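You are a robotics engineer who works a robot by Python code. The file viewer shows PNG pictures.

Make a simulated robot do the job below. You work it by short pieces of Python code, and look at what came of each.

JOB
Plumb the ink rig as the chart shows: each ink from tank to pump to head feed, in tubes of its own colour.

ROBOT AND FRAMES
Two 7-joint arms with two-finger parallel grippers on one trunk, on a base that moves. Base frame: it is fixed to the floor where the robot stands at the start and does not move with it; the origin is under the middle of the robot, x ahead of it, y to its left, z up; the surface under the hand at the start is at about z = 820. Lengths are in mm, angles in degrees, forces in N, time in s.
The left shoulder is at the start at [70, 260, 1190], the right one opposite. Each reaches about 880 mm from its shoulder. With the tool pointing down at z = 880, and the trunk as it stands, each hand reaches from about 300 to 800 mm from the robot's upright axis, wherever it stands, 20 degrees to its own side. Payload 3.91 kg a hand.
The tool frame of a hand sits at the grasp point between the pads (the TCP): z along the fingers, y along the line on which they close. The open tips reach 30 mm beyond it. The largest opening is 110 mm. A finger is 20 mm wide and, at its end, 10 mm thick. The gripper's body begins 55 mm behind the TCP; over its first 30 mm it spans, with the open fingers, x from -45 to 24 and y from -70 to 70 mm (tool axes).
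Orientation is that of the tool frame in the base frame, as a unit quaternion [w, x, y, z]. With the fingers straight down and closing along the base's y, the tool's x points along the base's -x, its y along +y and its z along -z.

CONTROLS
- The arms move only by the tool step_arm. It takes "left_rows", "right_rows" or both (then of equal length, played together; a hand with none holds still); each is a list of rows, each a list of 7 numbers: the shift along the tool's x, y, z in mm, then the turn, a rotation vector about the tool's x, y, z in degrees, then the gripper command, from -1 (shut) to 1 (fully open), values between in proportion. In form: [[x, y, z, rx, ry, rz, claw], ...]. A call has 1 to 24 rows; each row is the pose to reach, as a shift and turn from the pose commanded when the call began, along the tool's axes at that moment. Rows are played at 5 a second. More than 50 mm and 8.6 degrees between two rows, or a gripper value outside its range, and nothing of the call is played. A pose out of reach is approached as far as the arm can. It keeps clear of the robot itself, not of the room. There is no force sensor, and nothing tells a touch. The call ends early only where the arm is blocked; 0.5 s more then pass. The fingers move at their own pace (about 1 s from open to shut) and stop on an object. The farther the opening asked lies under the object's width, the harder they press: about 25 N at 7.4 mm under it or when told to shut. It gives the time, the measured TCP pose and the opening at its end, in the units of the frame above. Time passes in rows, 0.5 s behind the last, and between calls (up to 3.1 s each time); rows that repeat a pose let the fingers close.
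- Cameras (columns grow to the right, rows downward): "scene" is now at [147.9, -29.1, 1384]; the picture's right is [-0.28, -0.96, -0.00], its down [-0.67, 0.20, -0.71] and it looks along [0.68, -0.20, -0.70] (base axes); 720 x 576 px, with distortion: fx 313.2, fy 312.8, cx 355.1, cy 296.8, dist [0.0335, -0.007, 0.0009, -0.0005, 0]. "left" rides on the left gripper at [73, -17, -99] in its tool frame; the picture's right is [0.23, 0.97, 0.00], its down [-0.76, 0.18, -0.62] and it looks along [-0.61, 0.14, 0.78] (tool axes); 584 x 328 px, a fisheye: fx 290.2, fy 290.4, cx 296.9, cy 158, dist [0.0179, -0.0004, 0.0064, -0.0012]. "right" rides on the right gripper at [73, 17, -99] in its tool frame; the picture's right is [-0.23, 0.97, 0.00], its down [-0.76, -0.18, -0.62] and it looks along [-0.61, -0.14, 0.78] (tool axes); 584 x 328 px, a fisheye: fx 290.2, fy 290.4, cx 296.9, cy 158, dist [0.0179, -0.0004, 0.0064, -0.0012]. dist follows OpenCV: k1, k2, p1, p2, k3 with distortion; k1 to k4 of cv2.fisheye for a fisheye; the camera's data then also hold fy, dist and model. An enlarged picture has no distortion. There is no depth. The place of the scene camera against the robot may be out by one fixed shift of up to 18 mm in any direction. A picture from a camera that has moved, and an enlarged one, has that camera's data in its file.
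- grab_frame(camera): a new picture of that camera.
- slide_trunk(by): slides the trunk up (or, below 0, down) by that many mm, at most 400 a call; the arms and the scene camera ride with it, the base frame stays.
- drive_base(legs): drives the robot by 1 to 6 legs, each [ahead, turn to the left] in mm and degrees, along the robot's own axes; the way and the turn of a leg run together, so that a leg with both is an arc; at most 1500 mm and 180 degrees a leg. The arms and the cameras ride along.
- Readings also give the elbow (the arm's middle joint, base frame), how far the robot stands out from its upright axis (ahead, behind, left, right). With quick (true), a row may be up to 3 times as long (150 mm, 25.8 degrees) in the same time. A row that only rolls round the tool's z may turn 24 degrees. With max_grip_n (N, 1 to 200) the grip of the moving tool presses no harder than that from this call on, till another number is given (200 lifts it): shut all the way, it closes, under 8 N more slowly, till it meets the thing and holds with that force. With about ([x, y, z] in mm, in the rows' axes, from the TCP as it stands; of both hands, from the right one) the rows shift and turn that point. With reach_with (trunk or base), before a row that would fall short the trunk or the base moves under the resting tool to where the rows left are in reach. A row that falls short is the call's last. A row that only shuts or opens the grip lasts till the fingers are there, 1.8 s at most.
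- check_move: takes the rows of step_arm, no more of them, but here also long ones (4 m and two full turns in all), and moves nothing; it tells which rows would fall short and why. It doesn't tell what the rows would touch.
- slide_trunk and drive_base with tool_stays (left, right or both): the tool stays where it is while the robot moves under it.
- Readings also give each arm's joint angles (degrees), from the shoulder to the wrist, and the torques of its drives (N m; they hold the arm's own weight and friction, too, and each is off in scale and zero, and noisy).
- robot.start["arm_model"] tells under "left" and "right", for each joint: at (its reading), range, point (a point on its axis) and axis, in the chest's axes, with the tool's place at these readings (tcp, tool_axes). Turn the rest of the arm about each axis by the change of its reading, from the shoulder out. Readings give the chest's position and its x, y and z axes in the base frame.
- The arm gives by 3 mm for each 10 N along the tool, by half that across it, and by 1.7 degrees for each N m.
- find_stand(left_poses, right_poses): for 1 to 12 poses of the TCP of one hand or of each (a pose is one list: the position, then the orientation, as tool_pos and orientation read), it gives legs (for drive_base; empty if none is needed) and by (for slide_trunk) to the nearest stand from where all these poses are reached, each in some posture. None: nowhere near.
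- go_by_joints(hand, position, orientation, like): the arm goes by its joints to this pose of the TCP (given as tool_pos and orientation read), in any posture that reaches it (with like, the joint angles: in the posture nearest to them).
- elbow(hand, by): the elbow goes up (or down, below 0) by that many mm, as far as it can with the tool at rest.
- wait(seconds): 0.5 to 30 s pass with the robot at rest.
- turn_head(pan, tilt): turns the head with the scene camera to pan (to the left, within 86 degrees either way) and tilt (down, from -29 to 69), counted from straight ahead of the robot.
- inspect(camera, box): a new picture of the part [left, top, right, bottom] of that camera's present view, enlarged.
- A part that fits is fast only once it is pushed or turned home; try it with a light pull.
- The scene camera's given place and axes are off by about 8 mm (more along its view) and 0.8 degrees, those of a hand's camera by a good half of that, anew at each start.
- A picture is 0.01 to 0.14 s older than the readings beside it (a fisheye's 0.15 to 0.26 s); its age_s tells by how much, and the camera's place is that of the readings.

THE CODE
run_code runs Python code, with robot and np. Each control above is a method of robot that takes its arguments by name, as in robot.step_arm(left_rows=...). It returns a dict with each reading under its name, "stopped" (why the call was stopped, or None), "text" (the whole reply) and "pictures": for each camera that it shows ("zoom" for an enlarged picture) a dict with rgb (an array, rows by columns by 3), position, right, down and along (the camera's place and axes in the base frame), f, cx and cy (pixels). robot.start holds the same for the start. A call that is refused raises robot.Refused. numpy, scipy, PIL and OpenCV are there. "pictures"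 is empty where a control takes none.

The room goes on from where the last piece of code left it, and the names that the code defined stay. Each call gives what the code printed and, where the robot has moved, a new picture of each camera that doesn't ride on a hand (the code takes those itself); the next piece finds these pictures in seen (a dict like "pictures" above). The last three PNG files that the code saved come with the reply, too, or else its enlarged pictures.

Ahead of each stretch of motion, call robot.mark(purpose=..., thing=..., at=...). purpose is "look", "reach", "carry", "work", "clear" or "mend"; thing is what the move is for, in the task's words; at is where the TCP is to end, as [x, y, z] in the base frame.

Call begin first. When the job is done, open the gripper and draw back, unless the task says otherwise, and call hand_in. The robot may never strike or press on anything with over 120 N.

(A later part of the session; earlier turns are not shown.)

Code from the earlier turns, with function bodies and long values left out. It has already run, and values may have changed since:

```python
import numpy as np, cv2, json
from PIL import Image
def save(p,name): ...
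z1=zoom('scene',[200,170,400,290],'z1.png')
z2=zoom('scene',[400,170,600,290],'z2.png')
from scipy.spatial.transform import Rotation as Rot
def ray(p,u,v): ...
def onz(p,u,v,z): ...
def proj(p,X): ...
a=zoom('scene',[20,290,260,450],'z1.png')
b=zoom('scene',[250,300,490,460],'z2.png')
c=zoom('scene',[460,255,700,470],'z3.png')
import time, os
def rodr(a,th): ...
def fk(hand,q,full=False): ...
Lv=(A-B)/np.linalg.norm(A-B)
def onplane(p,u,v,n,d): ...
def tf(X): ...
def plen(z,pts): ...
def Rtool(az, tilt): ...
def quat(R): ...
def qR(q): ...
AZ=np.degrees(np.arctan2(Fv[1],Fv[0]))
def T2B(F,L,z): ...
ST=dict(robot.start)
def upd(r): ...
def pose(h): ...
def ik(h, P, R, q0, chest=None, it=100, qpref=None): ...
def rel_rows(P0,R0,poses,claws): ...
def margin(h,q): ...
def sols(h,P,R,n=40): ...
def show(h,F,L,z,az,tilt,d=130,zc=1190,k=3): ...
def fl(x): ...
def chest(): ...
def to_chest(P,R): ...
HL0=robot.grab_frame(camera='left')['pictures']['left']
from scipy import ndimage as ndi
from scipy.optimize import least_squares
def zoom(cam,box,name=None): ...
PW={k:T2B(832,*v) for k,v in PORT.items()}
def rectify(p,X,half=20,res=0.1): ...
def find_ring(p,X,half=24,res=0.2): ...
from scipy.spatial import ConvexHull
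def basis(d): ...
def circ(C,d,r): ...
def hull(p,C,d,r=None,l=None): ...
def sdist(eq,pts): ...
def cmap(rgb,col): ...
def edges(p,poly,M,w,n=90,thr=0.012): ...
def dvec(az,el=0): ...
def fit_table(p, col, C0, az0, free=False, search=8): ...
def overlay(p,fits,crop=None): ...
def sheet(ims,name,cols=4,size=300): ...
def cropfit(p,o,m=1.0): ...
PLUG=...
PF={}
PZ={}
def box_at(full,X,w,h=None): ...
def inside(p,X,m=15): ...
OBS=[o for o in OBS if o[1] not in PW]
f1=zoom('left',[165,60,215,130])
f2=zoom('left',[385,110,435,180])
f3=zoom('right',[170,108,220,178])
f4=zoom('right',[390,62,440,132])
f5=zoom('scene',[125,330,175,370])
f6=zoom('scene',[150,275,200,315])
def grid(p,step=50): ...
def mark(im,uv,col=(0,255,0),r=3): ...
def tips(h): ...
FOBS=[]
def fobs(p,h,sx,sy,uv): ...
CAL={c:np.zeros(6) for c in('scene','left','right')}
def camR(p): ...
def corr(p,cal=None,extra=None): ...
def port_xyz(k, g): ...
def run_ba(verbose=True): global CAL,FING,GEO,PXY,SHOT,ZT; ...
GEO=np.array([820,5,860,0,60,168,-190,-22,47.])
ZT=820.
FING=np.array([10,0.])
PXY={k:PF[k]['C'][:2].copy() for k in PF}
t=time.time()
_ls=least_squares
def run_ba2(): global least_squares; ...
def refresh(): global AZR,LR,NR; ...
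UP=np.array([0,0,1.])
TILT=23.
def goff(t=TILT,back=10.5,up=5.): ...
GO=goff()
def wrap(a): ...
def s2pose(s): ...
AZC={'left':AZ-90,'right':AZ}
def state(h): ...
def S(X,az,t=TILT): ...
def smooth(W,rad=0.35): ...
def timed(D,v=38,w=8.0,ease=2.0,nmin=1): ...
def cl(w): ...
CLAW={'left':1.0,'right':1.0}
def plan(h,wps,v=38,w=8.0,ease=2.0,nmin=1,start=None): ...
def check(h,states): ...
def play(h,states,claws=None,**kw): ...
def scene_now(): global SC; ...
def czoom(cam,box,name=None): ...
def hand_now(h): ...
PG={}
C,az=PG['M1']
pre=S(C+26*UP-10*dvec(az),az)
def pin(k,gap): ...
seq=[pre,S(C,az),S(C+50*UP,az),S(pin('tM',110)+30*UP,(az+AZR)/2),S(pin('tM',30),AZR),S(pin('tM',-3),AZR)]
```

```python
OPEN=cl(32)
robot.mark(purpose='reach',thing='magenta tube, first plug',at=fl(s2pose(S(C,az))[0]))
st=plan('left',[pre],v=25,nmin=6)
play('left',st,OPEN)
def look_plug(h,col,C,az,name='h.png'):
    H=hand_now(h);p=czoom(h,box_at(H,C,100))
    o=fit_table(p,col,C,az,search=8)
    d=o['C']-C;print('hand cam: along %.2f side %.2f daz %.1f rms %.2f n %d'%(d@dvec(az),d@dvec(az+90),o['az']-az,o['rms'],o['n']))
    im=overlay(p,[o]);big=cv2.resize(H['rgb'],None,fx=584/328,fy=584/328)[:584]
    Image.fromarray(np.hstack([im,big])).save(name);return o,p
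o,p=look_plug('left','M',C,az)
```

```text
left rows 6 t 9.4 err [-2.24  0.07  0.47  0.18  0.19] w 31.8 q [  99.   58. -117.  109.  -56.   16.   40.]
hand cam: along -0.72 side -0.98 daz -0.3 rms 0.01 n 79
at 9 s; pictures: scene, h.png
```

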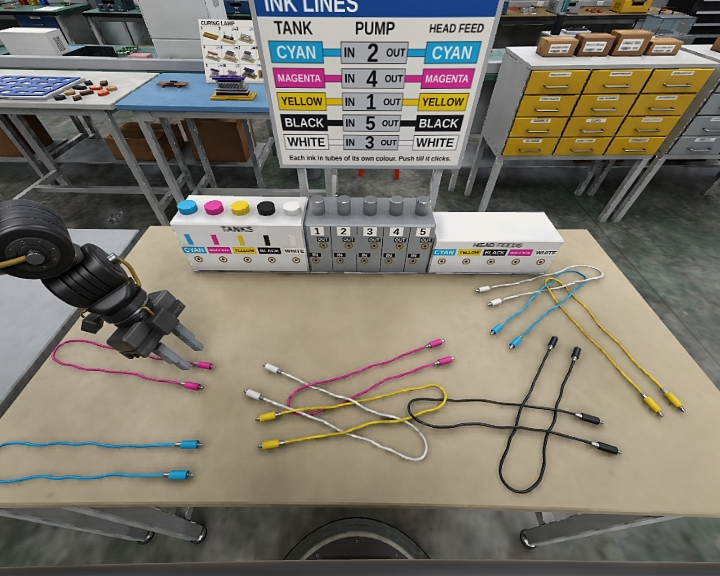

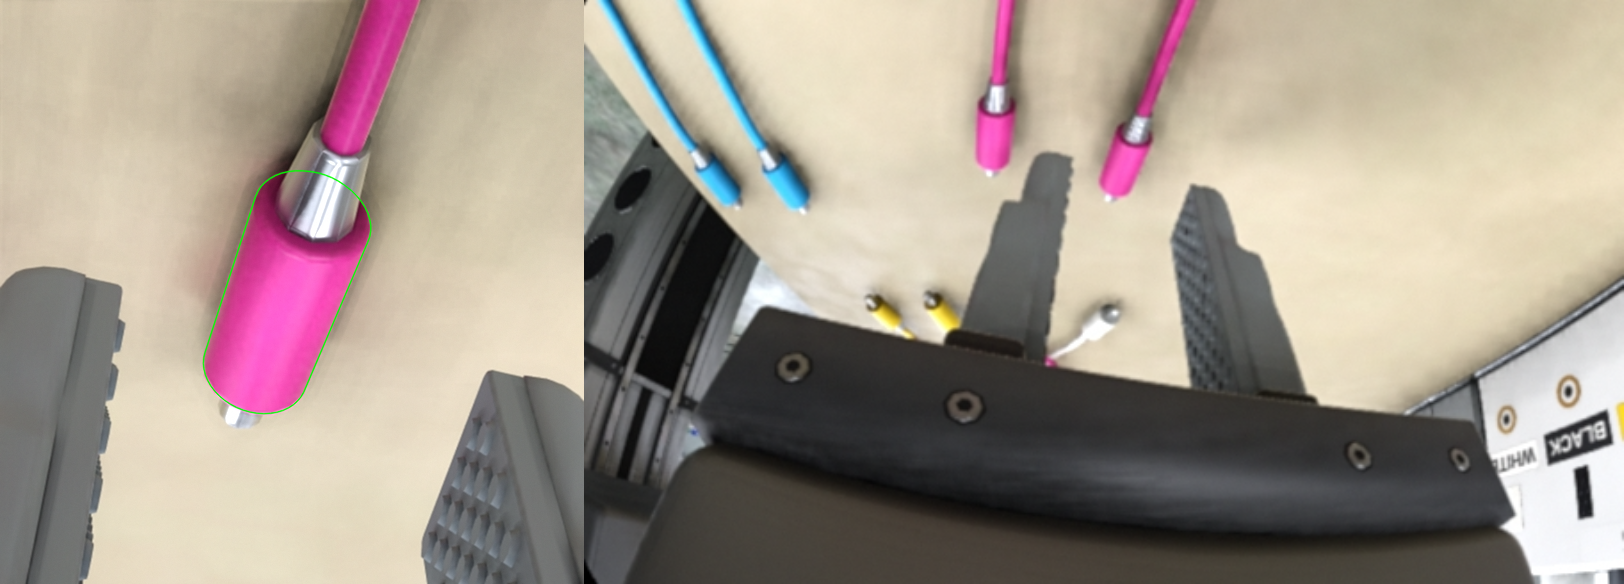

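```python
H=hand_now('left')
for k in ['M1','M2','C1','C2']:
    p=czoom('left',box_at(H,PG[k][0],100));o=fit_table(p,PLUG[k][0],*PG[k]);print(k,tf(o['C'])-tf(PG[k][0]),round(o['rms'],2));OBS.append((p['raw'],k,o['uv']))
p=czoom('left',box_at(H,PW['tK'],110))
for k in ('tK','tW'):
    o=find_ring(p,PW[k]);print(k,tf(o['X'])-tf(PW[k]),o['r']);OBS.append((p['raw'],k,o['uv']))
fa=czoom('left',[245,70,295,140]);fb=czoom('left',[315,85,365,155])
Image.fromarray(np.hstack([mark(grid(f),proj(f,tips('left'))) for f in (fa,fb)])).save('a.png')
# commanded pose
Pm,Rm=np.array([655.9,151.8,959.3]),qR([0.149,0.793,0.551,-0.213])
Pc0,Rc0=T2B(560,370,960),Rtool(AZ-90,30);Pt,Rt=s2pose(pre)
CMD={'left':(Pc0+Rc0@Rm.T@(Pt-Pm),Rc0@Rm.T@Rt)}
print('cmd',CMD['left'][0],'meas',pose('left')[0],np.degrees(Rot.from_matrix(pose('left')[1]@CMD['left'][1].T).as_rotvec()))
c_,C_=chest();Pf,Rf=fk('left',ST['left_joint angles']);print('fk',c_+C_@Pf,c_,ST['left_orientation'])
print('cam in tool',pose('left')[1].T@(H['raw']['position']-pose('left')[0]), Rm.T@(HL0['position']-Pm))
```

```text
M1 [-0.82  0.88  0.  ] 0.02
M2 [-0.09  0.95  0.  ] 0.02
C1 [1.28 2.14 0.  ] 0.08
C2 [1.85 2.39 0.  ] 0.14
tK [ 0.   -2.11 -1.98] [9.74 6.85]
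tW [ 0.   -2.6  -1.99] [9.73 6.89]
cmd [635.97 134.85 878.34] meas [636.  134.5 878.1] [-0.24  0.18  0.15]
fk [635.39 135.6  877.68] [ 100.8  -17.5 1186.8] [0.097, 0.855, 0.478, -0.176]
cam in tool [ 73.08 -18.24 -97.84] [ 71.47 -18.96 -97.83]
at 9 s; pictures: a.png
```

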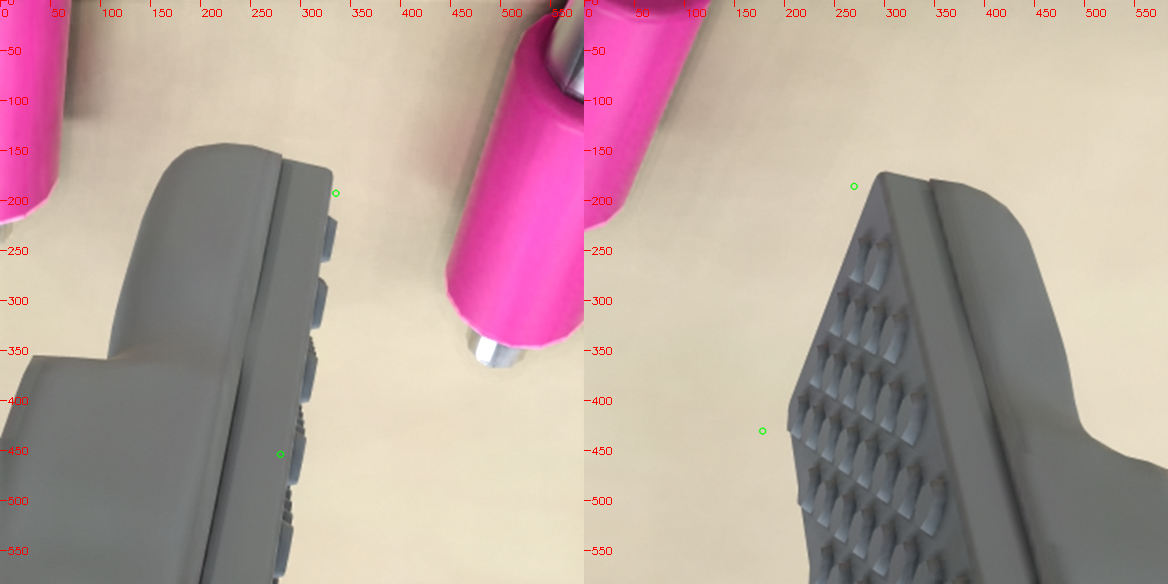

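```python
r=robot.grab_frame(camera='left');print(r['text'])
p=r['pictures']['left'];print(p['position'],H['raw']['position'],fa['raw']['position'])
Rn=qR(r['left_orientation']) if 'left_orientation' in r else pose('left')[1]
np.set_printoptions(precision=4);print(Rn.T@camR(p),Rm.T@camR(HL0),qR([0,0,1,0]).T@np.array([[-.2278,.9737,.0002],[.7613,.1779,.6234],[.607,.1421,-.7819]]).T,sep='\n');np.set_printoptions(precision=2)
```

```text
taken
[676.  234.  939.3] [676.  234.  939.3] [676.  234.  939.3]
[[ 0.2284 -0.7618 -0.6062]
 [ 0.9736  0.1803  0.1402]
 [ 0.0025 -0.6222  0.7829]]
[[ 0.2263 -0.7618 -0.607 ]
 [ 0.9741  0.1765  0.1416]
 [-0.0008 -0.6233  0.782 ]]
[[ 0.2278 -0.7613 -0.607 ]
 [ 0.9737  0.1779  0.1421]
 [-0.0002 -0.6234  0.7819]]
at 9 s; pictures: none, as the robot has not moved
```

```python
def nomR(s):
    M=np.array([[s*.2278,.9737,0],[-.7613,s*.1779,-.6234],[-.607,s*.1421,.7819]]).T;U,_,Vt=np.linalg.svd(M);return U@Vt
NOM={'left':(np.array([73.3,-17.3,-99.2]),nomR(1)),'right':(np.array([73.3,17.3,-99.2]),nomR(-1))}
def implied(p):
    p=p.get('raw',p);t,Rc=NOM[p['cam']];R=camR(p)@Rc.T;return np.array(p['position'])-R@t,R
FO=[]
for p,h,PRr,w,sx,sy,uv in FOBS:
    FO.append((p,h,implied(p if p['cam']!='scene' else f1),w,sx,sy,uv))
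FOBS=FO
FOBS.append((fa['raw'],'left',implied(fa),31.8/2,1,-1,np.array([335,169.])))
FOBS.append((fb['raw'],'left',implied(fb),31.8/2,1,1,np.array([296,169.])))
FOBS.append((fb['raw'],'left',implied(fb),31.8/2,-1,1,np.array([203,408.])))
import inspect as _i
def ba(st=0.7,sr=0.12):
    global CAL,GEO,ZT,PXY,FING,SHOT
    names=sorted({o[1] for o in OBS if o[1] not in PW})
    key=lambda p:(p['cam'],)+tuple(np.round(p['position'],1))
    shots=list(dict.fromkeys([key(o[0]) for o in OBS]))
    x0=np.r_[CAL['scene'],CAL['left'],CAL['right'],CAL['shift'],GEO,ZT,FING,np.concatenate([PXY[n] for n in names]),np.concatenate([SHOT.get(s,np.zeros(6)) for s in shots])]
    pics={}
    for p,k,uv in OBS: pics.setdefault(key(p),[p,[]])[1].append((k,np.array([(uv[0]-p['cx'])/p['f'],(uv[1]-p['cy'])/p['f']])))
    def un(x):
        cal=dict(scene=x[:6],left=x[6:12],right=x[12:18],shift=x[18:21]);n=33+2*len(names)
        return cal,x[21:30],x[30],x[31:33],dict(zip(names,x[33:n].reshape(-1,2))),dict(zip(shots,x[n:].reshape(-1,6)))
    def res(x,det=False):
        cal,g,zt,fg,xy,sh=un(x);out=[];D={};pw={k:port_xyz(k,g) for k in PW}
        for ky,(p,l) in pics.items():
            q=corr(p,cal,sh[ky]);X=np.array([pw[k] if k in PW else np.r_[xy[k],zt+6] for k,_ in l])-q['position']
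            d=X@q['along'];e=(np.stack([X@q['right'],X@q['down']],1)/d[:,None]-np.array([u for _,u in l]))*d[:,None]
            out.append((e/(0.08+d[:,None]*0.0002)).ravel());D[ky]=[(k,ee) for (k,_),ee in zip(l,e)]
        for p,h,(P,R),w,sx,sy,uv in FOBS:
            q=corr(p,cal,sh[key(p)] if p['cam']=='scene' else None);X=P+R@np.array([sx*fg[0],sy*(w+fg[1]),30]);d=(X-q['position'])@q['along']
            e=(proj(q,X)[0]-uv)/p['f']*d;out.append(e/(1.0 if p['cam']=='scene' else 0.2));D.setdefault('f'+p['cam'],[]).append((h,e))
        out+= [cal['scene']/[5,5,8,.6,.6,.6],cal['left']/[3,3,4,.4,.4,.4],cal['right']/[3,3,4,.4,.4,.4],cal['shift']/10,[(fg[0]-10)/.5,fg[1]/.5,(zt-820)/3,(g[4]-60)/.02]]
        out+=[v/[st,st,st,sr,sr,sr] for v in sh.values()]
        return D if det else np.concatenate(out)
    o=_ls(res,x0,max_nfev=12)
    CAL,GEO,ZT,FING,xy,SHOT=un(o.x);PXY.update(xy);refresh()
    sd=np.sqrt(np.diag(np.linalg.inv(o.jac.T@o.jac)))
    print('cost',o.cost,len(o.fun));print(CAL);print('GEO',GEO,'ZT',ZT,'FING',FING);print('sd',sd[:33])
    for ky,l in res(o.x,True).items(): print(ky if isinstance(ky,str) else (ky[0],SHOT[ky]),len(l),np.sqrt(np.mean([e**2 for _,e in l])).round(2),max(l,key=lambda t:np.abs(t[1]).max()))
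ba()
print('implied',implied(fa)[0],'read',pose('left')[0],'cmd',CMD['left'][0]);print('implied',implied(f1)[0],'read',Pm,'cmd',Pc0)
```

```text
cost 34.05073721883192 311
{'scene': array([ -3.56,   6.94, -13.86,  -0.05,   0.24,   0.15]), 'left': array([-3.58,  0.26,  2.51, -0.45,  0.22, -0.65]), 'right': array([-2.15,  3.15, -4.56,  0.04, -0.18, -0.03]), 'shift': array([-5.4 ,  1.86, -0.88])}
GEO [ 815.08    4.    863.59   -0.38   60.    169.03 -190.95  -21.99   47.  ] ZT 818.8042393506512 FING [9.79 0.75]
sd [2.97 3.87 4.69 0.1  0.1  0.1  0.3  0.27 0.42 0.1  0.1  0.07 0.37 0.4
 0.44 0.14 0.12 0.08 3.11 2.93 5.23 0.53 0.47 0.49 0.07 0.02 0.17 0.16
 0.09 0.1  0.45 0.07 0.13]
('scene', array([-0.45, -0.33,  0.03, -0.02,  0.02, -0.02])) 44 0.07 ('C3', array([ 0.22, -0.22]))
('scene', array([ 0.29,  0.47, -0.03,  0.02, -0.01,  0.01])) 36 0.09 ('W3', array([-0.11,  0.32]))
('left', array([ 0.12,  0.22, -0.46, -0.02, -0.05, -0.04])) 10 0.08 ('W2', array([ 0.13, -0.24]))
('right', array([-0.33, -0.59, -0.61, -0.03,  0.06, -0.02])) 18 0.09 ('C3', array([ 0.25, -0.09]))
('left', array([ 0.69, -0.18,  1.31, -0.05,  0.03,  0.17])) 6 0.04 ('tW', array([-0.01, -0.07]))
fleft 7 0.07 ('left', array([-0.03,  0.16]))
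fright 4 0.04 ('right', array([ 0.08, -0.02]))
fscene 3 0.3 ('left', array([ 0.47, -0.46]))
implied [634.64 134.53 876.78] read [636.  134.5 878.1] cmd [635.97 134.85 878.34]
implied [653.5  150.26 959.01] read [655.9 151.8 959.3] cmd [653.74 152.06 960.  ]
at 9 s; pictures: none, as the robot has not moved
```

```python
def pose2state(h,P,R):
    az=np.degrees(np.arctan2(R[1,1],R[0,1]))-90;az=AZC[h]+wrap(az-AZC[h])
    t=np.degrees(np.arctan2(R[:,2]@dvec(az),-R[2,2]));return np.r_[P+R@GO,az,t]
def state(h): return pose2state(h,*CMD[h])
def mstate(h): return pose2state(h,*pose(h))
def check(h,states):
    P0,R0=CMD[h];states=np.array(states)
    if len(states)>24: states=states[np.round(np.linspace(0,len(states)-1,24)).astype(int)]
    rows=rel_rows(P0,R0,[s2pose(s) for s in states],[CLAW[h]]*len(states))
    return robot.check_move(**{h+'_rows':rows})['text']
def play(h,states,claws=None,quiet=False,**kw):
    n=len(states);claws=[CLAW[h]]*n if claws is None else (list(claws) if np.ndim(claws) else [claws]*n)
    i=0;parts=int(np.ceil(n/24));m=int(np.ceil(n/parts))
    while i<n:
        ps=[s2pose(s) for s in states[i:i+m]]
        r=upd(robot.step_arm(**{h+'_rows':rel_rows(*CMD[h],ps,claws[i:i+m])},**kw))
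        CLAW[h]=claws[min(n,i+m)-1];CMD[h]=ps[-1];i+=m;AZC[h]=states[min(n,i)-1][3]
        if r['stopped']:
            print('STOPPED',r['stopped']);print(r['text']);CMD[h]=pose(h);raise RuntimeError('stopped')
    e=mstate(h)-states[-1]
    if not quiet: print(h,'rows',n,'t',r['time_s'],'err(n,l,z,az,tilt)',np.r_[e[:3]@NR,e[:3]@LR,e[2:]],'w',ST[h+'_width'],'q',np.round(ST[h+'_joint angles']))
    extra=[k for k in r if k not in robot.start]
    if extra: print({k:r[k] for k in extra})
    return r
def repose(q,P,R):
    # the hand camera picture q placed for the tool pose P,R
    raw=dict(q['raw']);t,Rc=NOM[raw['cam']];raw['position']=P+R@t;raw['right'],raw['down'],raw['along']=(R@Rc).T
    o=corr(raw);o['raw']=q['raw'];return o
def best(h,q):
    ps=[CMD[h],pose(h),implied(q)];w=[.5,.25,.25]
    return sum(wi*p[0] for wi,p in zip(w,ps)),Rot.from_matrix([p[1] for p in ps]).mean(w).as_matrix()
def look_plug(h,col,C,az,name='h.png'):
    H=hand_now(h);B=best(h,H);H=repose(H,*B);p=repose(czoom(h,box_at(H,C,100)),*B)
    o=fit_table(p,col,C,az,search=8)
    d=o['C']-C;print('hand cam: along %.2f side %.2f daz %.1f rms %.2f n %d'%(d@dvec(az),d@dvec(az+90),o['az']-az,o['rms'],o['n']),'best-cmd',B[0]-CMD[h][0])
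    im=overlay(p,[o]);big=cv2.resize(H['rgb'],None,fx=584/328,fy=584/328)[:584]
    Image.fromarray(np.hstack([im,big])).save(name)
    return o['C']-(B[0]-CMD[h][0]),az+0.7*(o['az']-az)
for k in PLUG: PG[k]=(np.r_[PXY[k],ZT+6],PG[k][1]+0.1)
C,az=look_plug('left','M',*PG['M1'])
def grasp(h,C,az):
    st=list(plan(h,[S(C+8*UP-2*dvec(az),az),S(C,az)],v=12,ease=1.5))
    r=play(h,st+[st[-1]]*2,[CLAW[h]]*(len(st)+1)+[-1.0]);return r
grasp('left',C,az)
H=hand_now('left');p=czoom('left',box_at(H,C,110),'h.png');Sn=scene_now();p2=czoom('scene',box_at(Sn,C,100,80),'s.png')
```

```text
hand cam: along -1.00 side -0.33 daz -0.4 rms 0.04 n 79 best-cmd [-0.32 -0.17 -0.45]
left rows 6 t 11.1 err(n,l,z,az,tilt) [-0.22 -0.46 -0.53 -0.11  0.2 ] w 10.9 q [  95.   56. -117.  109.  -53.   13.   40.]
{"left joints allow a turn about the tool's z of": [210.0, -130.0]}
at 11 s; pictures: scene, h.png, s.png
```

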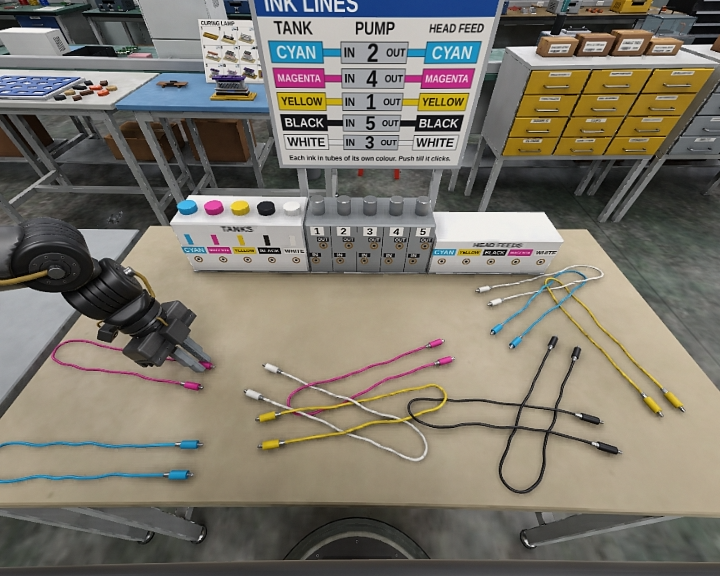

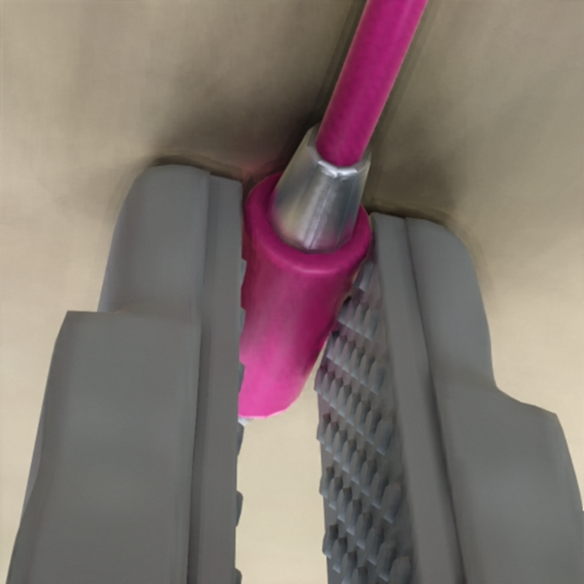

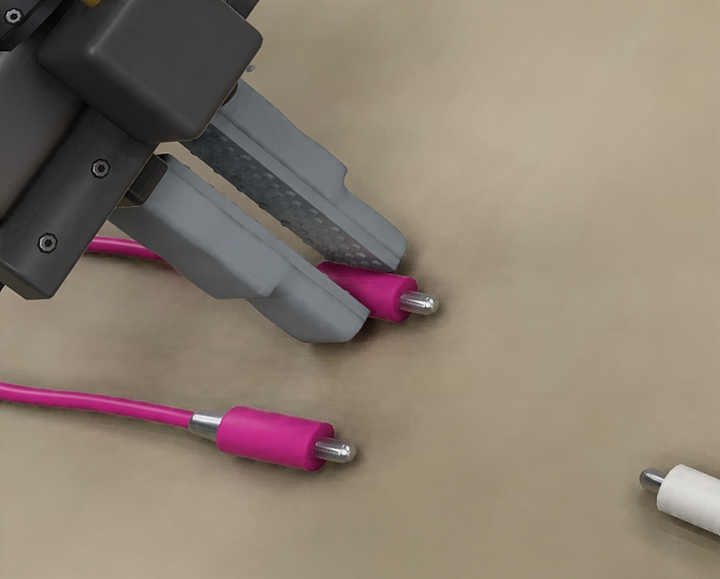

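```python
def toolcam(q):
    o=repose(q,np.zeros(3),np.eye(3));return o
def finger_polys(tc,w):
    out=[]
    for s in(-1,1):
        X=np.array([[x,s*y,z] for x in(-10,10) for y in(w/2-0.1,w/2+11) for z in(-50,30.2)])
        uv=proj(tc,X);out.append(ConvexHull(uv).equations)
    return out
DIM=dict(r1=4.2,r2=3.0,lr=10.,rt=2.2)
def held_frame(x,t=TILT):
    # x: along, side, up, pitch(up +), yaw ; relative to the nominal hold
    R=Rtool(0,t).T;d=R@dvec(x[4],x[3]);return GO+R@x[:3],d
def arc(tc,C,d,r,lim=70,n=24):
    v=tc['position']-C;v=v-d*(v@d);v/=np.linalg.norm(v);u=np.cross(d,v);a_=np.radians(np.linspace(-lim,lim,n))
    return proj(tc,C+r*(np.cos(a_)[:,None]*v+np.sin(a_)[:,None]*u))
def ell(tc,C,d,r):
    uv=proj(tc,circ(C,d,r));return ConvexHull(uv).equations
def search(M,Q,N,w,sg,thr):
    ks=np.arange(-w-3,w+3.01,.25);X=Q[:,None]+ks[None,:,None]*N[:,None]
    V=ndi.map_coordinates(M,[X[...,1],X[...,0]],order=1,mode='nearest')
    D=ndi.gaussian_filter1d(V,5,axis=1,order=1)*4;D=(np.abs(D) if sg==0 else -sg*D)[:,12:-12];k=D.argmax(1)
    ok=(D.max(1)>thr)&(k>0)&(k<D.shape[1]-1);return (Q+ks[12:-12][k][:,None]*N)[ok]
def normals(Q,cen):
    T=np.gradient(Q,axis=0);N=np.stack([T[:,1],-T[:,0]],1);N/=np.linalg.norm(N,axis=1)[:,None]
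    return N*np.sign(((Q-cen)*N).sum(1))[:,None]
def resample(poly,n):
    P=np.vstack([poly,poly[:1]]);s=np.r_[0,np.cumsum(np.linalg.norm(np.diff(P,axis=0),axis=1))];t=np.linspace(0,s[-1],n,endpoint=False)
    return np.stack([np.interp(t,s,P[:,0]),np.interp(t,s,P[:,1])],1)
def hmap(rgb,col):
    I=rgb.astype(float);R,G,B=I[...,0],I[...,1],I[...,2];S_=(R+G+B)/3
    if col in 'CMY': return cmap(rgb,col)
    return np.log(S_+20)*(1 if col=='W' else -1)
def fit_held(h,q,col,x0=None,freedim=False,ws=(2.0,1.2,0.6,0.4),prior=(3,.3,3,8,1.0),use_tube=True):
    tc=toolcam(q);M=ndi.gaussian_filter(hmap(q['rgb'],col),0.8);mm=np.linalg.norm(GO-tc['position'])/tc['f']
    fp=finger_polys(tc,ST[h+'_width']);x=np.zeros(5) if x0 is None else np.array(x0,float)
    dm=np.array([DIM[k] for k in('r1','lr','rt')]);sg=0 if col in 'WK' else 1
    free=lambda Q:np.all([sdist(e,Q)>0.3/mm for e in fp],0)
    for w in ws:
        C,d=held_frame(x);poly,_=hull(tc,C,d);Q=resample(poly,160);N=normals(Q,Q.mean(0))
        cone=ConvexHull(proj(tc,np.vstack([circ(C-13*d,d,dm[0]),circ(C-(13+dm[1])*d,d,DIM['r2']),circ(C-40*d,d,3)]))).equations
        ok=free(Q)&(sdist(cone,Q)>0.5/mm);E0=search(M,Q[ok],N[ok],w/mm,sg,0.008)
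        Q=arc(tc,C-13*d,d,dm[0],80,40);N=normals(Q,proj(tc,C-13*d)[0]);E1=search(M,Q,N,w/mm,-1 if col!='X' else 0,0.008)
        Q=arc(tc,C-(13+dm[1])*d,d,dm[2],70,20);N=normals(Q,proj(tc,C-(13+dm[1])*d)[0]);E2=search(M,Q,N,min(w,1)/mm,1,0.008)
        if not use_tube: E2=E2[:0]
        def f(y):
            xx=y[:5];dd=y[5:] if freedim else dm;C,d=held_frame(xx)
            e=np.r_[sdist(hull(tc,C,d)[1],E0),sdist(ell(tc,C-13*d,d,dd[0]),E1),sdist(ell(tc,C-(13+dd[1])*d,d,dd[2]),E2)]*mm
            s=0.08*max(1,w*2);e=np.sign(e)*s*np.sqrt(np.log1p((e/s)**2))
            return np.r_[e/0.25,xx/np.array(prior)]
        o=_ls(f,np.r_[x,dm] if freedim else x);x=o.x[:5]
        if freedim: dm=o.x[5:]
    C,d=held_frame(x);im=q['rgb'].copy()
    cv2.polylines(im,[np.round(hull(tc,C,d)[0]*16).astype(np.int32)],True,(0,255,0),1,cv2.LINE_AA,4)
    for cc,r in((C-13*d,dm[0]),(C-(13+dm[1])*d,dm[2])): cv2.polylines(im,[np.round(arc(tc,cc,d,r,90)*16).astype(np.int32)],False,(0,255,0),1,cv2.LINE_AA,4)
    for E in(E0,E1,E2): mark(im,E,(255,0,0) if col!='M' else (0,0,255),1) if len(E) else None
    sd=np.sqrt(np.diag(np.linalg.inv(o.jac.T@o.jac)))
    return dict(x=x,C=C,d=d,dm=dm,im=im,n=(len(E0),len(E1),len(E2)),rms=np.median(np.abs(o.fun[:-5]))*.25,sd=sd[:5])
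o=fit_held('left',p,'M',freedim=True,prior=(3,.3,3,0.3,1));print({k:v for k,v in o.items() if k!='im'})
DIM.update(r1=o['dm'][0],lr=o['dm'][1],rt=o['dm'][2])
o2=fit_held('left',p,'M');print({k:v for k,v in o2.items() if k!='im'})
Image.fromarray(np.hstack([o['im'],o2['im']])).save('h.png')
```

```text
{'x': array([-0.01, -0.11,  0.06,  0.04,  0.2 ]), 'C': array([-1.63, -0.11, 29.44]), 'd': array([-0.92,  0.  ,  0.39]), 'dm': array([3.99, 9.86, 2.08]), 'n': (21, 35, 20), 'rms': np.float64(0.025592189196145053), 'sd': array([0.77, 0.18, 0.6 , 0.28, 0.25])}
{'x': array([ 0.23, -0.08, -0.1 ,  0.22,  0.16]), 'C': array([-1.8 , -0.08, 29.68]), 'd': array([-0.92,  0.  ,  0.39]), 'dm': array([3.99, 9.86, 2.08]), 'n': (22, 35, 20), 'rms': np.float64(0.02377284909388967), 'sd': array([0.91, 0.16, 0.63, 0.57, 0.27])}
at 11 s; pictures: h.png
```

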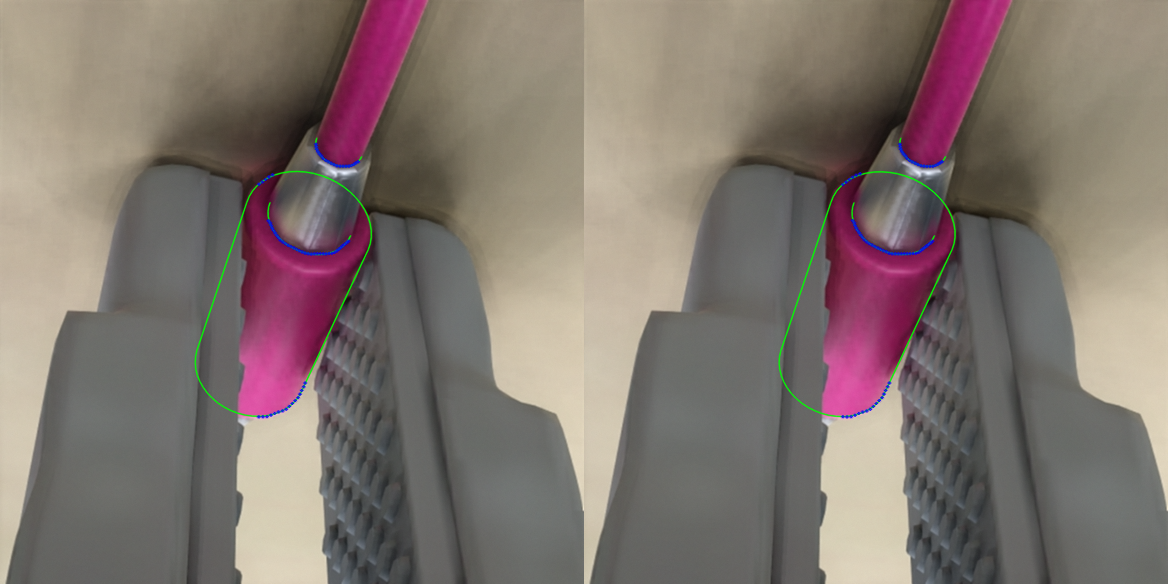

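```python
DIM.update(r1=4.0,lr=9.9,rt=2.06)
_fp=finger_polys
def finger_polys(tc,w):
    e=_fp(tc,w);return [e[0]] if tc['position'][1]<0 else [e[1]]
o=fit_held('left',p,'M');print({k:v for k,v in o.items() if k!='im'})
GAP=26
def carry_wps(h,k,turn=None,lift=55):
    s0=state(h);az1=s0[3]+(wrap(AZR-s0[3]) if turn is None else turn+wrap(AZR-s0[3]-turn))
    return [S(s0[:3]+lift*UP,s0[3]),S(pin(k,GAP+55)+UP*25,az1-0.08*(az1-s0[3])),S(pin(k,GAP),az1)]
wps=carry_wps('left','tM');st=plan('left',wps,v=32);print(len(st),check('left',st))
robot.mark(purpose='carry',thing='magenta tube to the magenta tank port',at=fl(s2pose(S(pin('tM',0),AZR))[0]))
play('left',st)
H=hand_now('left');save(H,'l.png')
Gw=state('left')[:3]
p=czoom('left',box_at(H,Gw,110));o=fit_held('left',p,'M');print({k:v for k,v in o.items() if k!='im'})
Sn=scene_now();p2=czoom('scene',box_at(Sn,Gw,100,80))
Image.fromarray(np.hstack([o['im'][:579],p2['rgb']])).save('h.png')
```

```text
{'x': array([ 0.35, -0.04, -0.21,  0.12,  0.23]), 'C': array([-1.86, -0.04, 29.83]), 'd': array([-0.92,  0.  ,  0.39]), 'dm': array([4.  , 9.9 , 2.06]), 'n': (65, 35, 20), 'rms': np.float64(0.02543787686013864), 'sd': array([0.71, 0.15, 0.53, 0.44, 0.21])}
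17 every row is in reach
left rows 17 t 15.0 err(n,l,z,az,tilt) [-2.19  0.76  0.04  0.16  0.21] w 10.9 q [  94.   38. -108.   82.  -58.  -11.  133.]
{"left joints allow a turn about the tool's z of": [320.0, -50.0]}
{'x': array([-0.14, -0.18,  0.16,  0.38,  0.13]), 'C': array([-1.55, -0.18, 29.3 ]), 'd': array([-0.92,  0.  ,  0.38]), 'dm': array([4.  , 9.9 , 2.06]), 'n': (66, 40, 20), 'rms': np.float64(0.060717939610482295), 'sd': array([0.7 , 0.15, 0.51, 0.45, 0.26])}
at 15 s; pictures: scene, l.png, h.png
```

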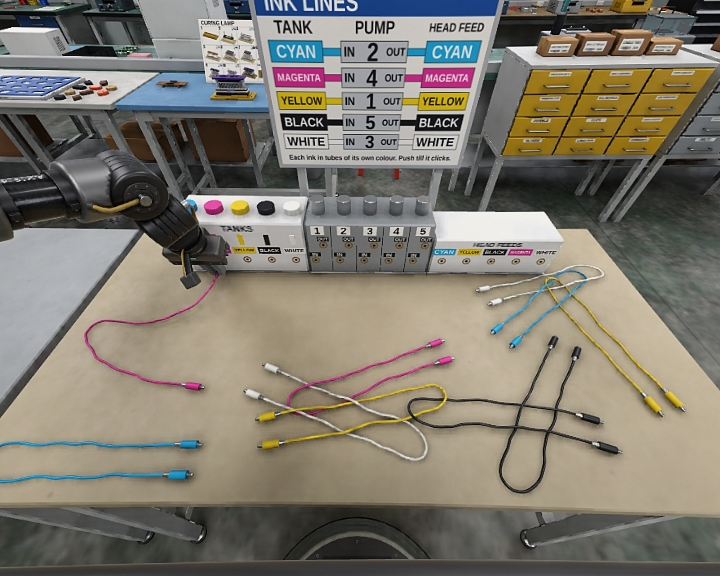

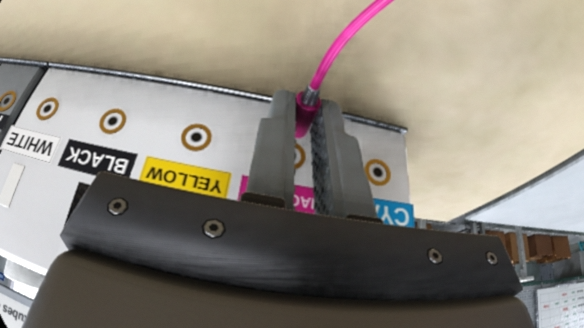

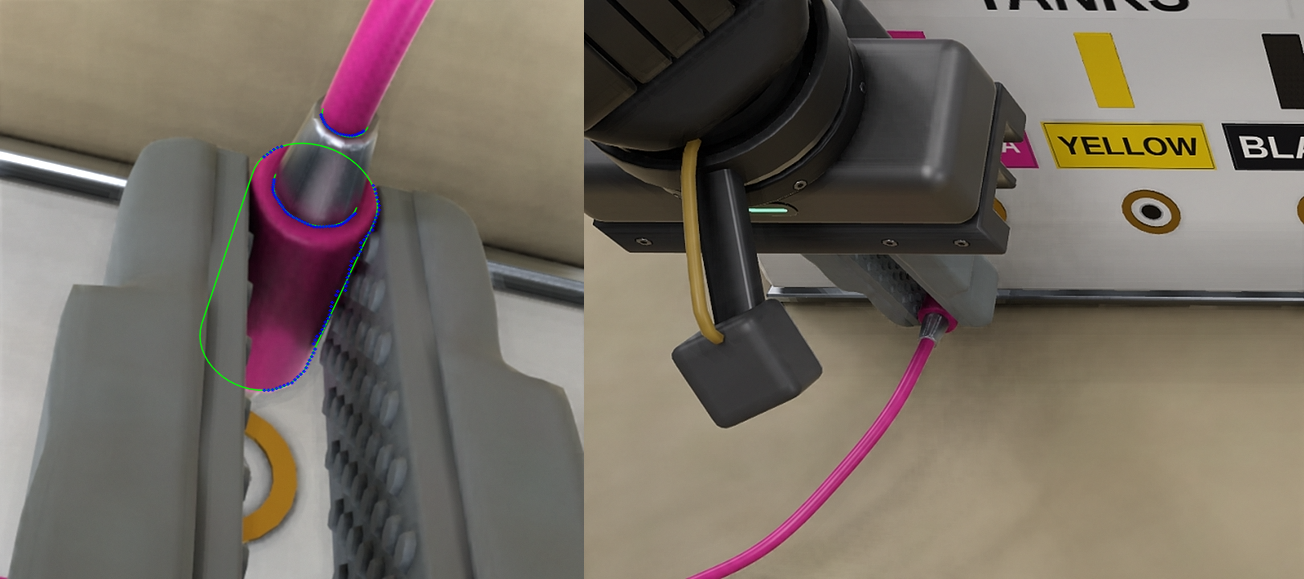

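```python
def find_ring2(p,X,win=4.0,res=0.2,nmin=14):
    # ring of known size near X, also when partly hidden
    half=18;im,s=rectify(p,X,half,res)
    hsv=cv2.cvtColor(im,cv2.COLOR_RGB2HSV).astype(float)
    m=((hsv[...,0]>12)&(hsv[...,0]<23.5)&(hsv[...,1]>115)&(hsv[...,2]>35)).astype(np.float32)
    rr=np.arange(-13,13.01,res);RR=np.hypot(*np.meshgrid(rr,rr))
    k=((RR>7.1)&(RR<9.6)).astype(np.float32);n1=k.sum();k2=(((RR>10)&(RR<11.5))|((RR<6.6)&(RR>5))).astype(np.float32)
    sc=cv2.filter2D(m,-1,(k-k2)/n1,borderType=cv2.BORDER_CONSTANT);U,V=np.meshgrid(s,s);sc[np.hypot(U,V)>win]=-1
    j,i=np.unravel_index(sc.argmax(),sc.shape)
    if sc.max()<0.2: return None
    g=ndi.gaussian_filter(im[...,0].astype(float)-im[...,2],1.0)/(ndi.gaussian_filter(im.astype(float).sum(2),1.0)/3+20)
    cx,cy=s[i],s[j];samp=lambda A_,cx,cy,rs,t,o=1:ndi.map_coordinates(A_,[(cy+rs*np.sin(t)+half)/res,(cx+rs*np.cos(t)+half)/res],order=o)
    for it in range(2):
        pts=[[],[]]
        for t in np.linspace(0,2*np.pi,72,endpoint=False):
            if samp(m,cx,cy,np.array([7.8,8.3,8.8]),t).min()<.5: continue
            for w,(r0,r1,sg) in enumerate([(8.6,11.2,-1),(5.5,8.2,1)]):
                rs=np.arange(r0,r1,0.05);d=sg*ndi.gaussian_filter1d(samp(g,cx,cy,rs,t),4,order=1);n=d.argmax()
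                if d[n]>0.008 and 0<n<len(rs)-1: pts[w].append((cx+rs[n]*np.cos(t),cy+rs[n]*np.sin(t)))
        if min(len(pts[0]),len(pts[1]))<nmin: return None
        A0,A1=np.array(pts[0]),np.array(pts[1])
        f=lambda x:np.r_[np.hypot(*(A0-x[:2]).T)-x[2],np.hypot(*(A1-x[:2]).T)-x[3],(x[2]-9.75)*2,(x[3]-6.8)*2]
        o=_ls(f,[cx,cy,9.75,6.8],loss='soft_l1',f_scale=0.1);cx,cy=o.x[:2]
    Xc=X-cx*Lv-cy*UP
    return dict(uv=proj(p,Xc)[0],X=Xc,r=o.x[2:],n=len(A0)+len(A1),rms=np.median(np.abs(o.fun)))
RLOG=[]
def locate(h,k,verbose=True):
    H=hand_now(h);B=best(h,H);H=repose(H,*B);L=[]
    for kk,X in PW.items():
        if np.linalg.norm(X-PW[k])>190 or not inside(H,X,14): continue
        q=czoom(h,box_at(H,X,90));o=find_ring2(repose(q,*B),X)
        if o and o['rms']<0.15 and abs(o['r'][0]-9.75)<.45: L.append((kk,q,o))
    def mk(x): return B[0]+x[:3],Rot.from_rotvec(np.radians(x[3:])).as_matrix()@B[1]
    def f(x):
        P,R=mk(x);e=[]
        for kk,q,o in L:
            c_=repose(q,P,R);d=(PW[kk]-c_['position'])@c_['along'];e.append((proj(c_,PW[kk])[0]-o['uv'])*d/c_['f']/(0.07*(144/o['n'])**1.5))
        return np.r_[np.concatenate(e) if e else [],x/[1,1,1,.2,.2,.2]]
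    o=_ls(f,np.zeros(6),loss='soft_l1',f_scale=3);P,R=mk(o.x)
    if verbose: print('rings',[(kk,oo['n']) for kk,_,oo in L],'res',np.abs(o.fun[:-6]).max().round(1) if L else None,'seen-cmd',np.array([NR,LR,UP])@(P-CMD[h][0]),np.degrees(Rot.from_matrix(R@CMD[h][1].T).as_rotvec()))
    RLOG.append((h,k,L,CMD[h],(P,R)))
    return P,R,H
def gauge(h,k,col,x0=None,name='h.png',**kw):
    P,R,H=locate(h,k);q=czoom(h,box_at(H,P+R@GO,110));o=fit_held(h,q,col,x0,**kw)
    C=P+R@o['C'];d=R@o['d'];A_=np.array([NR,LR,UP])
    tip=A_@(C+22*d-PW[k]);sh=A_@(C+13*d-PW[k]);dd=A_@d
    print('held',o['x'],o['n'],'rms %.3f'%o['rms'],'| shoulder',sh,'tip',tip,'yaw %.1f pitch %.1f'%(np.degrees(np.arctan2(dd[1],dd[0])),np.degrees(np.arcsin(dd[2]))))
    im=o['im'];c_=repose(q,P,R);cv2.polylines(im,[np.round(proj(c_,circ(PW[k],NR,9.75))*16).astype(np.int32)],True,(0,255,255),1,cv2.LINE_AA,4)
    Image.fromarray(np.hstack([im,cv2.resize(H['rgb'],None,fx=584/328,fy=584/328)[:584]])).save(name)
    return dict(P=P,R=R,C=C,d=d,tip=tip,sh=sh,x=o['x'],dd=dd)
g=gauge('left','tM','M')
for kk,q,o in RLOG[-1][2]: print(kk,o['r'],o['rms'],tf(o['X'])-tf(PW[kk]))
```

```text
rings [('tC', 144), ('tM', 52), ('tY', 144), ('tK', 144), ('tW', 144)] res 0.2 seen-cmd [-1.42 -1.79 -0.88] [-0.17  0.01  0.17]
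held [-0.08 -0.2   0.07  0.32  0.12] (64, 40, 20) rms 0.053 | shoulder [-27.48  -1.96  -0.72] tip [-18.48  -1.92  -0.66] yaw 0.3 pitch 0.4
tC [9.76 6.59] 0.0596122201694218 [0.   1.48 0.94]
tM [9.78 6.7 ] 0.04714607986625596 [0.   1.57 0.77]
tY [9.73 6.71] 0.03952547943798512 [0.   1.65 0.47]
tK [9.79 6.69] 0.04187787505869922 [-0.    1.64  0.25]
tW [9.83 6.68] 0.07269871873704137 [ 0.    1.51 -0.  ]
at 15 s; pictures: h.png
```

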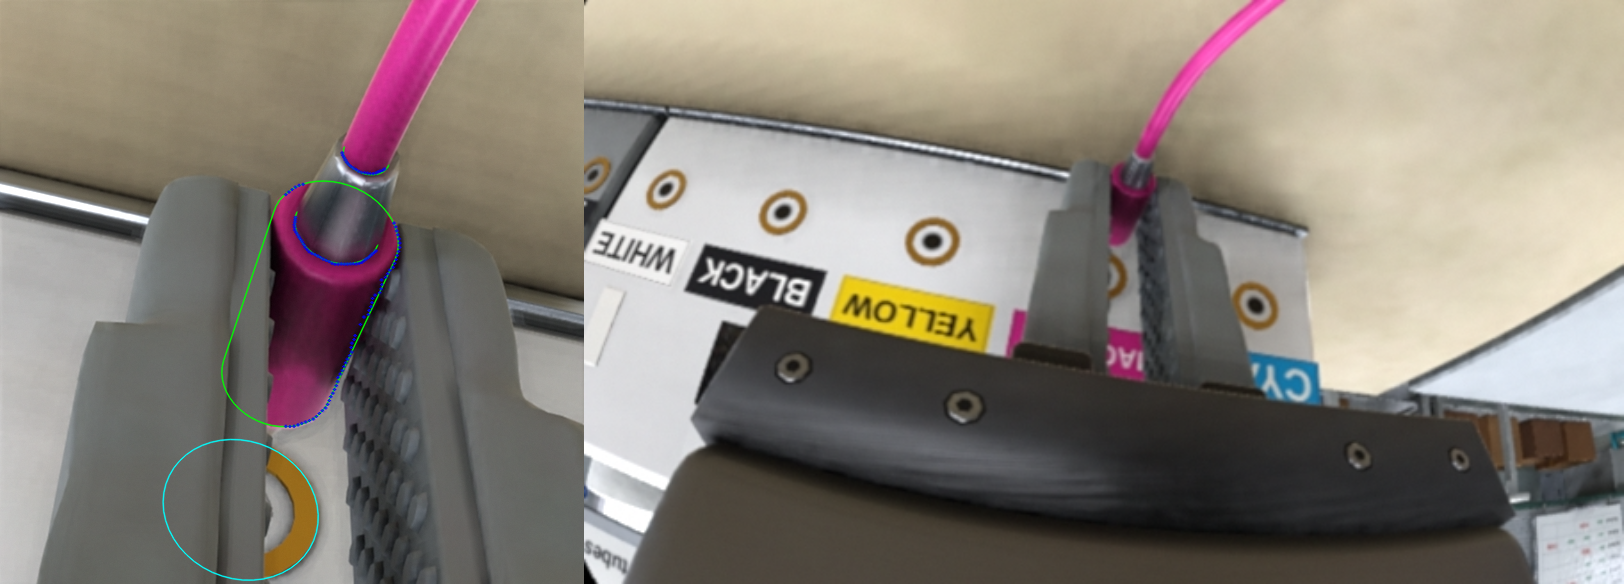

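```python
def aim(h,g,gap,turn=True):
    # commanded state that puts the plug on the port's axis with its shoulder gap mm out
    s=state(h).copy();yaw=np.degrees(np.arctan2(g['dd'][1],g['dd'][0]));pit=np.degrees(np.arcsin(g['dd'][2]))
    dy=-yaw if (turn and abs(yaw)>0.8) else 0;dp=-pit if (turn and abs(pit)>1.0) else 0
    dp=float(np.clip(dp,-3,12))
    tip=g['tip']+22*np.array([0,np.radians(dy),np.radians(dp)])
    s[:3]+=NR*(-gap-g['sh'][0])-LR*tip[1]-UP*tip[2];s[3]+=dy;s[4]+=dp
    return s
robot.mark(purpose='work',thing='magenta plug into the magenta tank port',at=fl(s2pose(S(pin('tM',0),AZR))[0]))
s1=aim('left',g,13)
play('left',plan('left',[s1],v=8,ease=1))
g=gauge('left','tM','M');print(ST['left_joint torques'])
```

```text
left rows 3 t 16.1 err(n,l,z,az,tilt) [ 0.2   1.17 -0.02  0.16  0.21] w 10.9 q [  93.   37. -108.   77.  -58.   -9.  130.]
{"left joints allow a turn about the tool's z of": [320.0, -50.0]}
rings [('tC', 144), ('tM', 36), ('tY', 144), ('tK', 144), ('tW', 144)] res 0.2 seen-cmd [-0.78 -1.01 -1.11] [-0.13  0.01  0.21]
held [ 0.02 -0.12 -0.06 -0.18  0.22] (62, 40, 20) rms 0.043 | shoulder [-12.26   0.88  -0.54] tip [-3.26  0.95 -0.56] yaw 0.4 pitch -0.1
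[22.04, -0.16, 6.89, -0.6, 0.59, -0.31, -0.12]
at 16 s; pictures: scene, h.png
```

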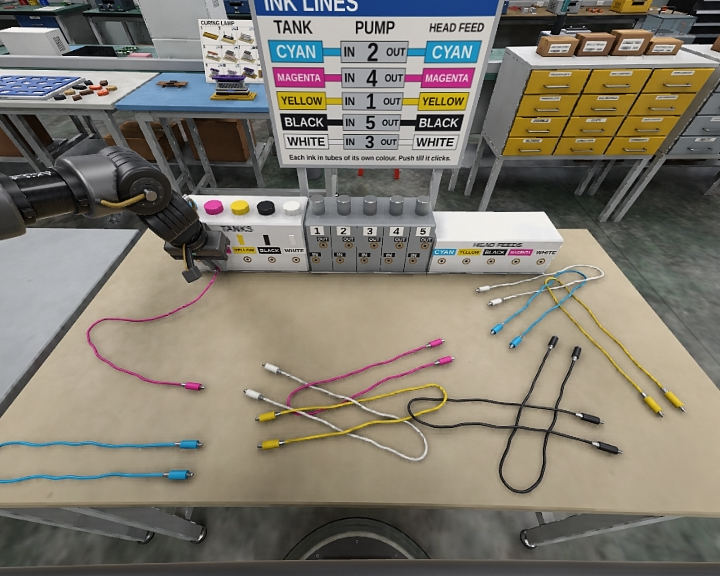

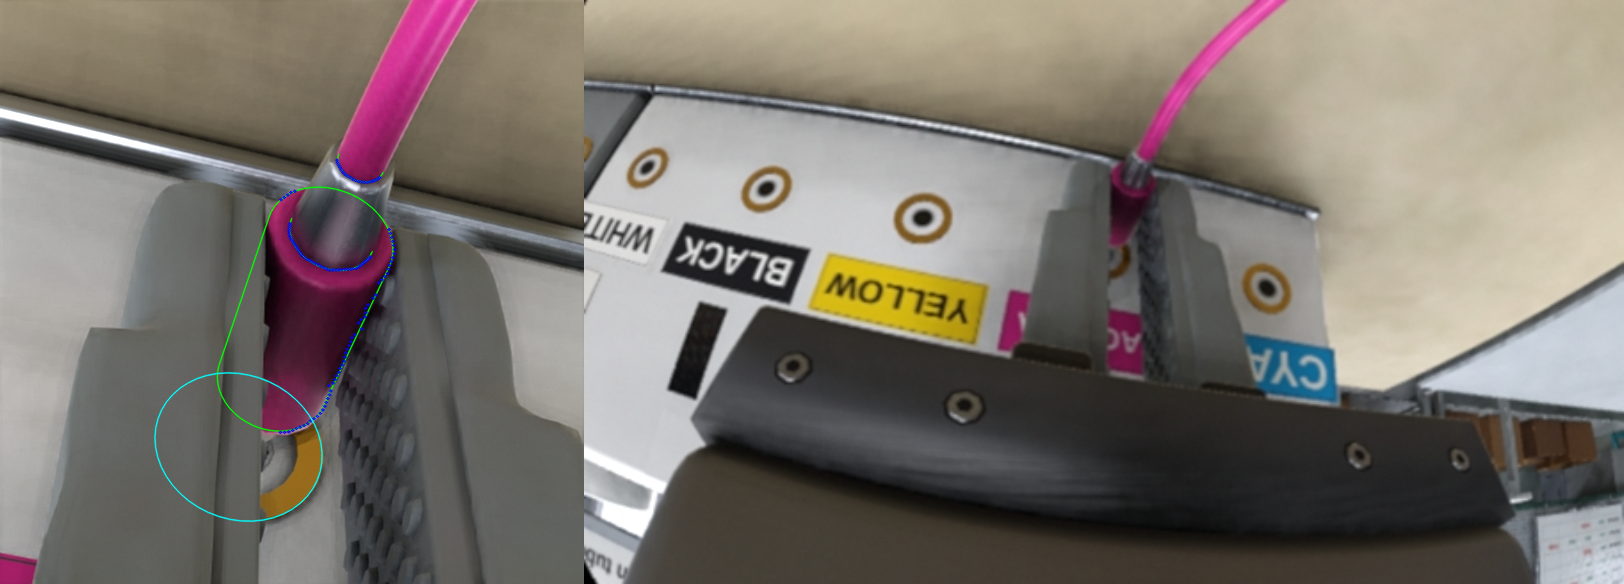

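```python
s0=state('left');s2=aim('left',g,10);s2[:3]-=LR*(-0.25)
s3=s2.copy();s3[:3]+=NR*12.5
st=[s2]+[s2+(s3-s2)*u for u in (.3,.6,.85,1.0)]
play('left',st)
g=gauge('left','tM','M');print(ST['left_joint torques'])
Sn=scene_now();p2=czoom('scene',box_at(Sn,PW['tM'],100,80),'s.png')
```

```text
left rows 5 t 17.6 err(n,l,z,az,tilt) [-3.68  0.75  0.86  0.07 -0.49] w 10.9 q [  93.   34. -108.   73.  -58.   -7.  128.]
{"left joints allow a turn about the tool's z of": [320.0, -50.0]}
rings [('tC', 144), ('tY', 144), ('tK', 144)] res 0.2 seen-cmd [-6.17 -1.1  -0.5 ] [0.01 0.35 0.11]
held [ 0.26 -0.17 -0.08 -0.44 -0.04] (60, 40, 20) rms 0.048 | shoulder [-2.82 -0.07  0.39] tip [ 6.17 -0.06  0.26] yaw 0.1 pitch -0.8
[25.72, -0.36, 7.82, -3.09, 2.24, -1.53, 0.0]
at 18 s; pictures: scene, h.png, s.png
```

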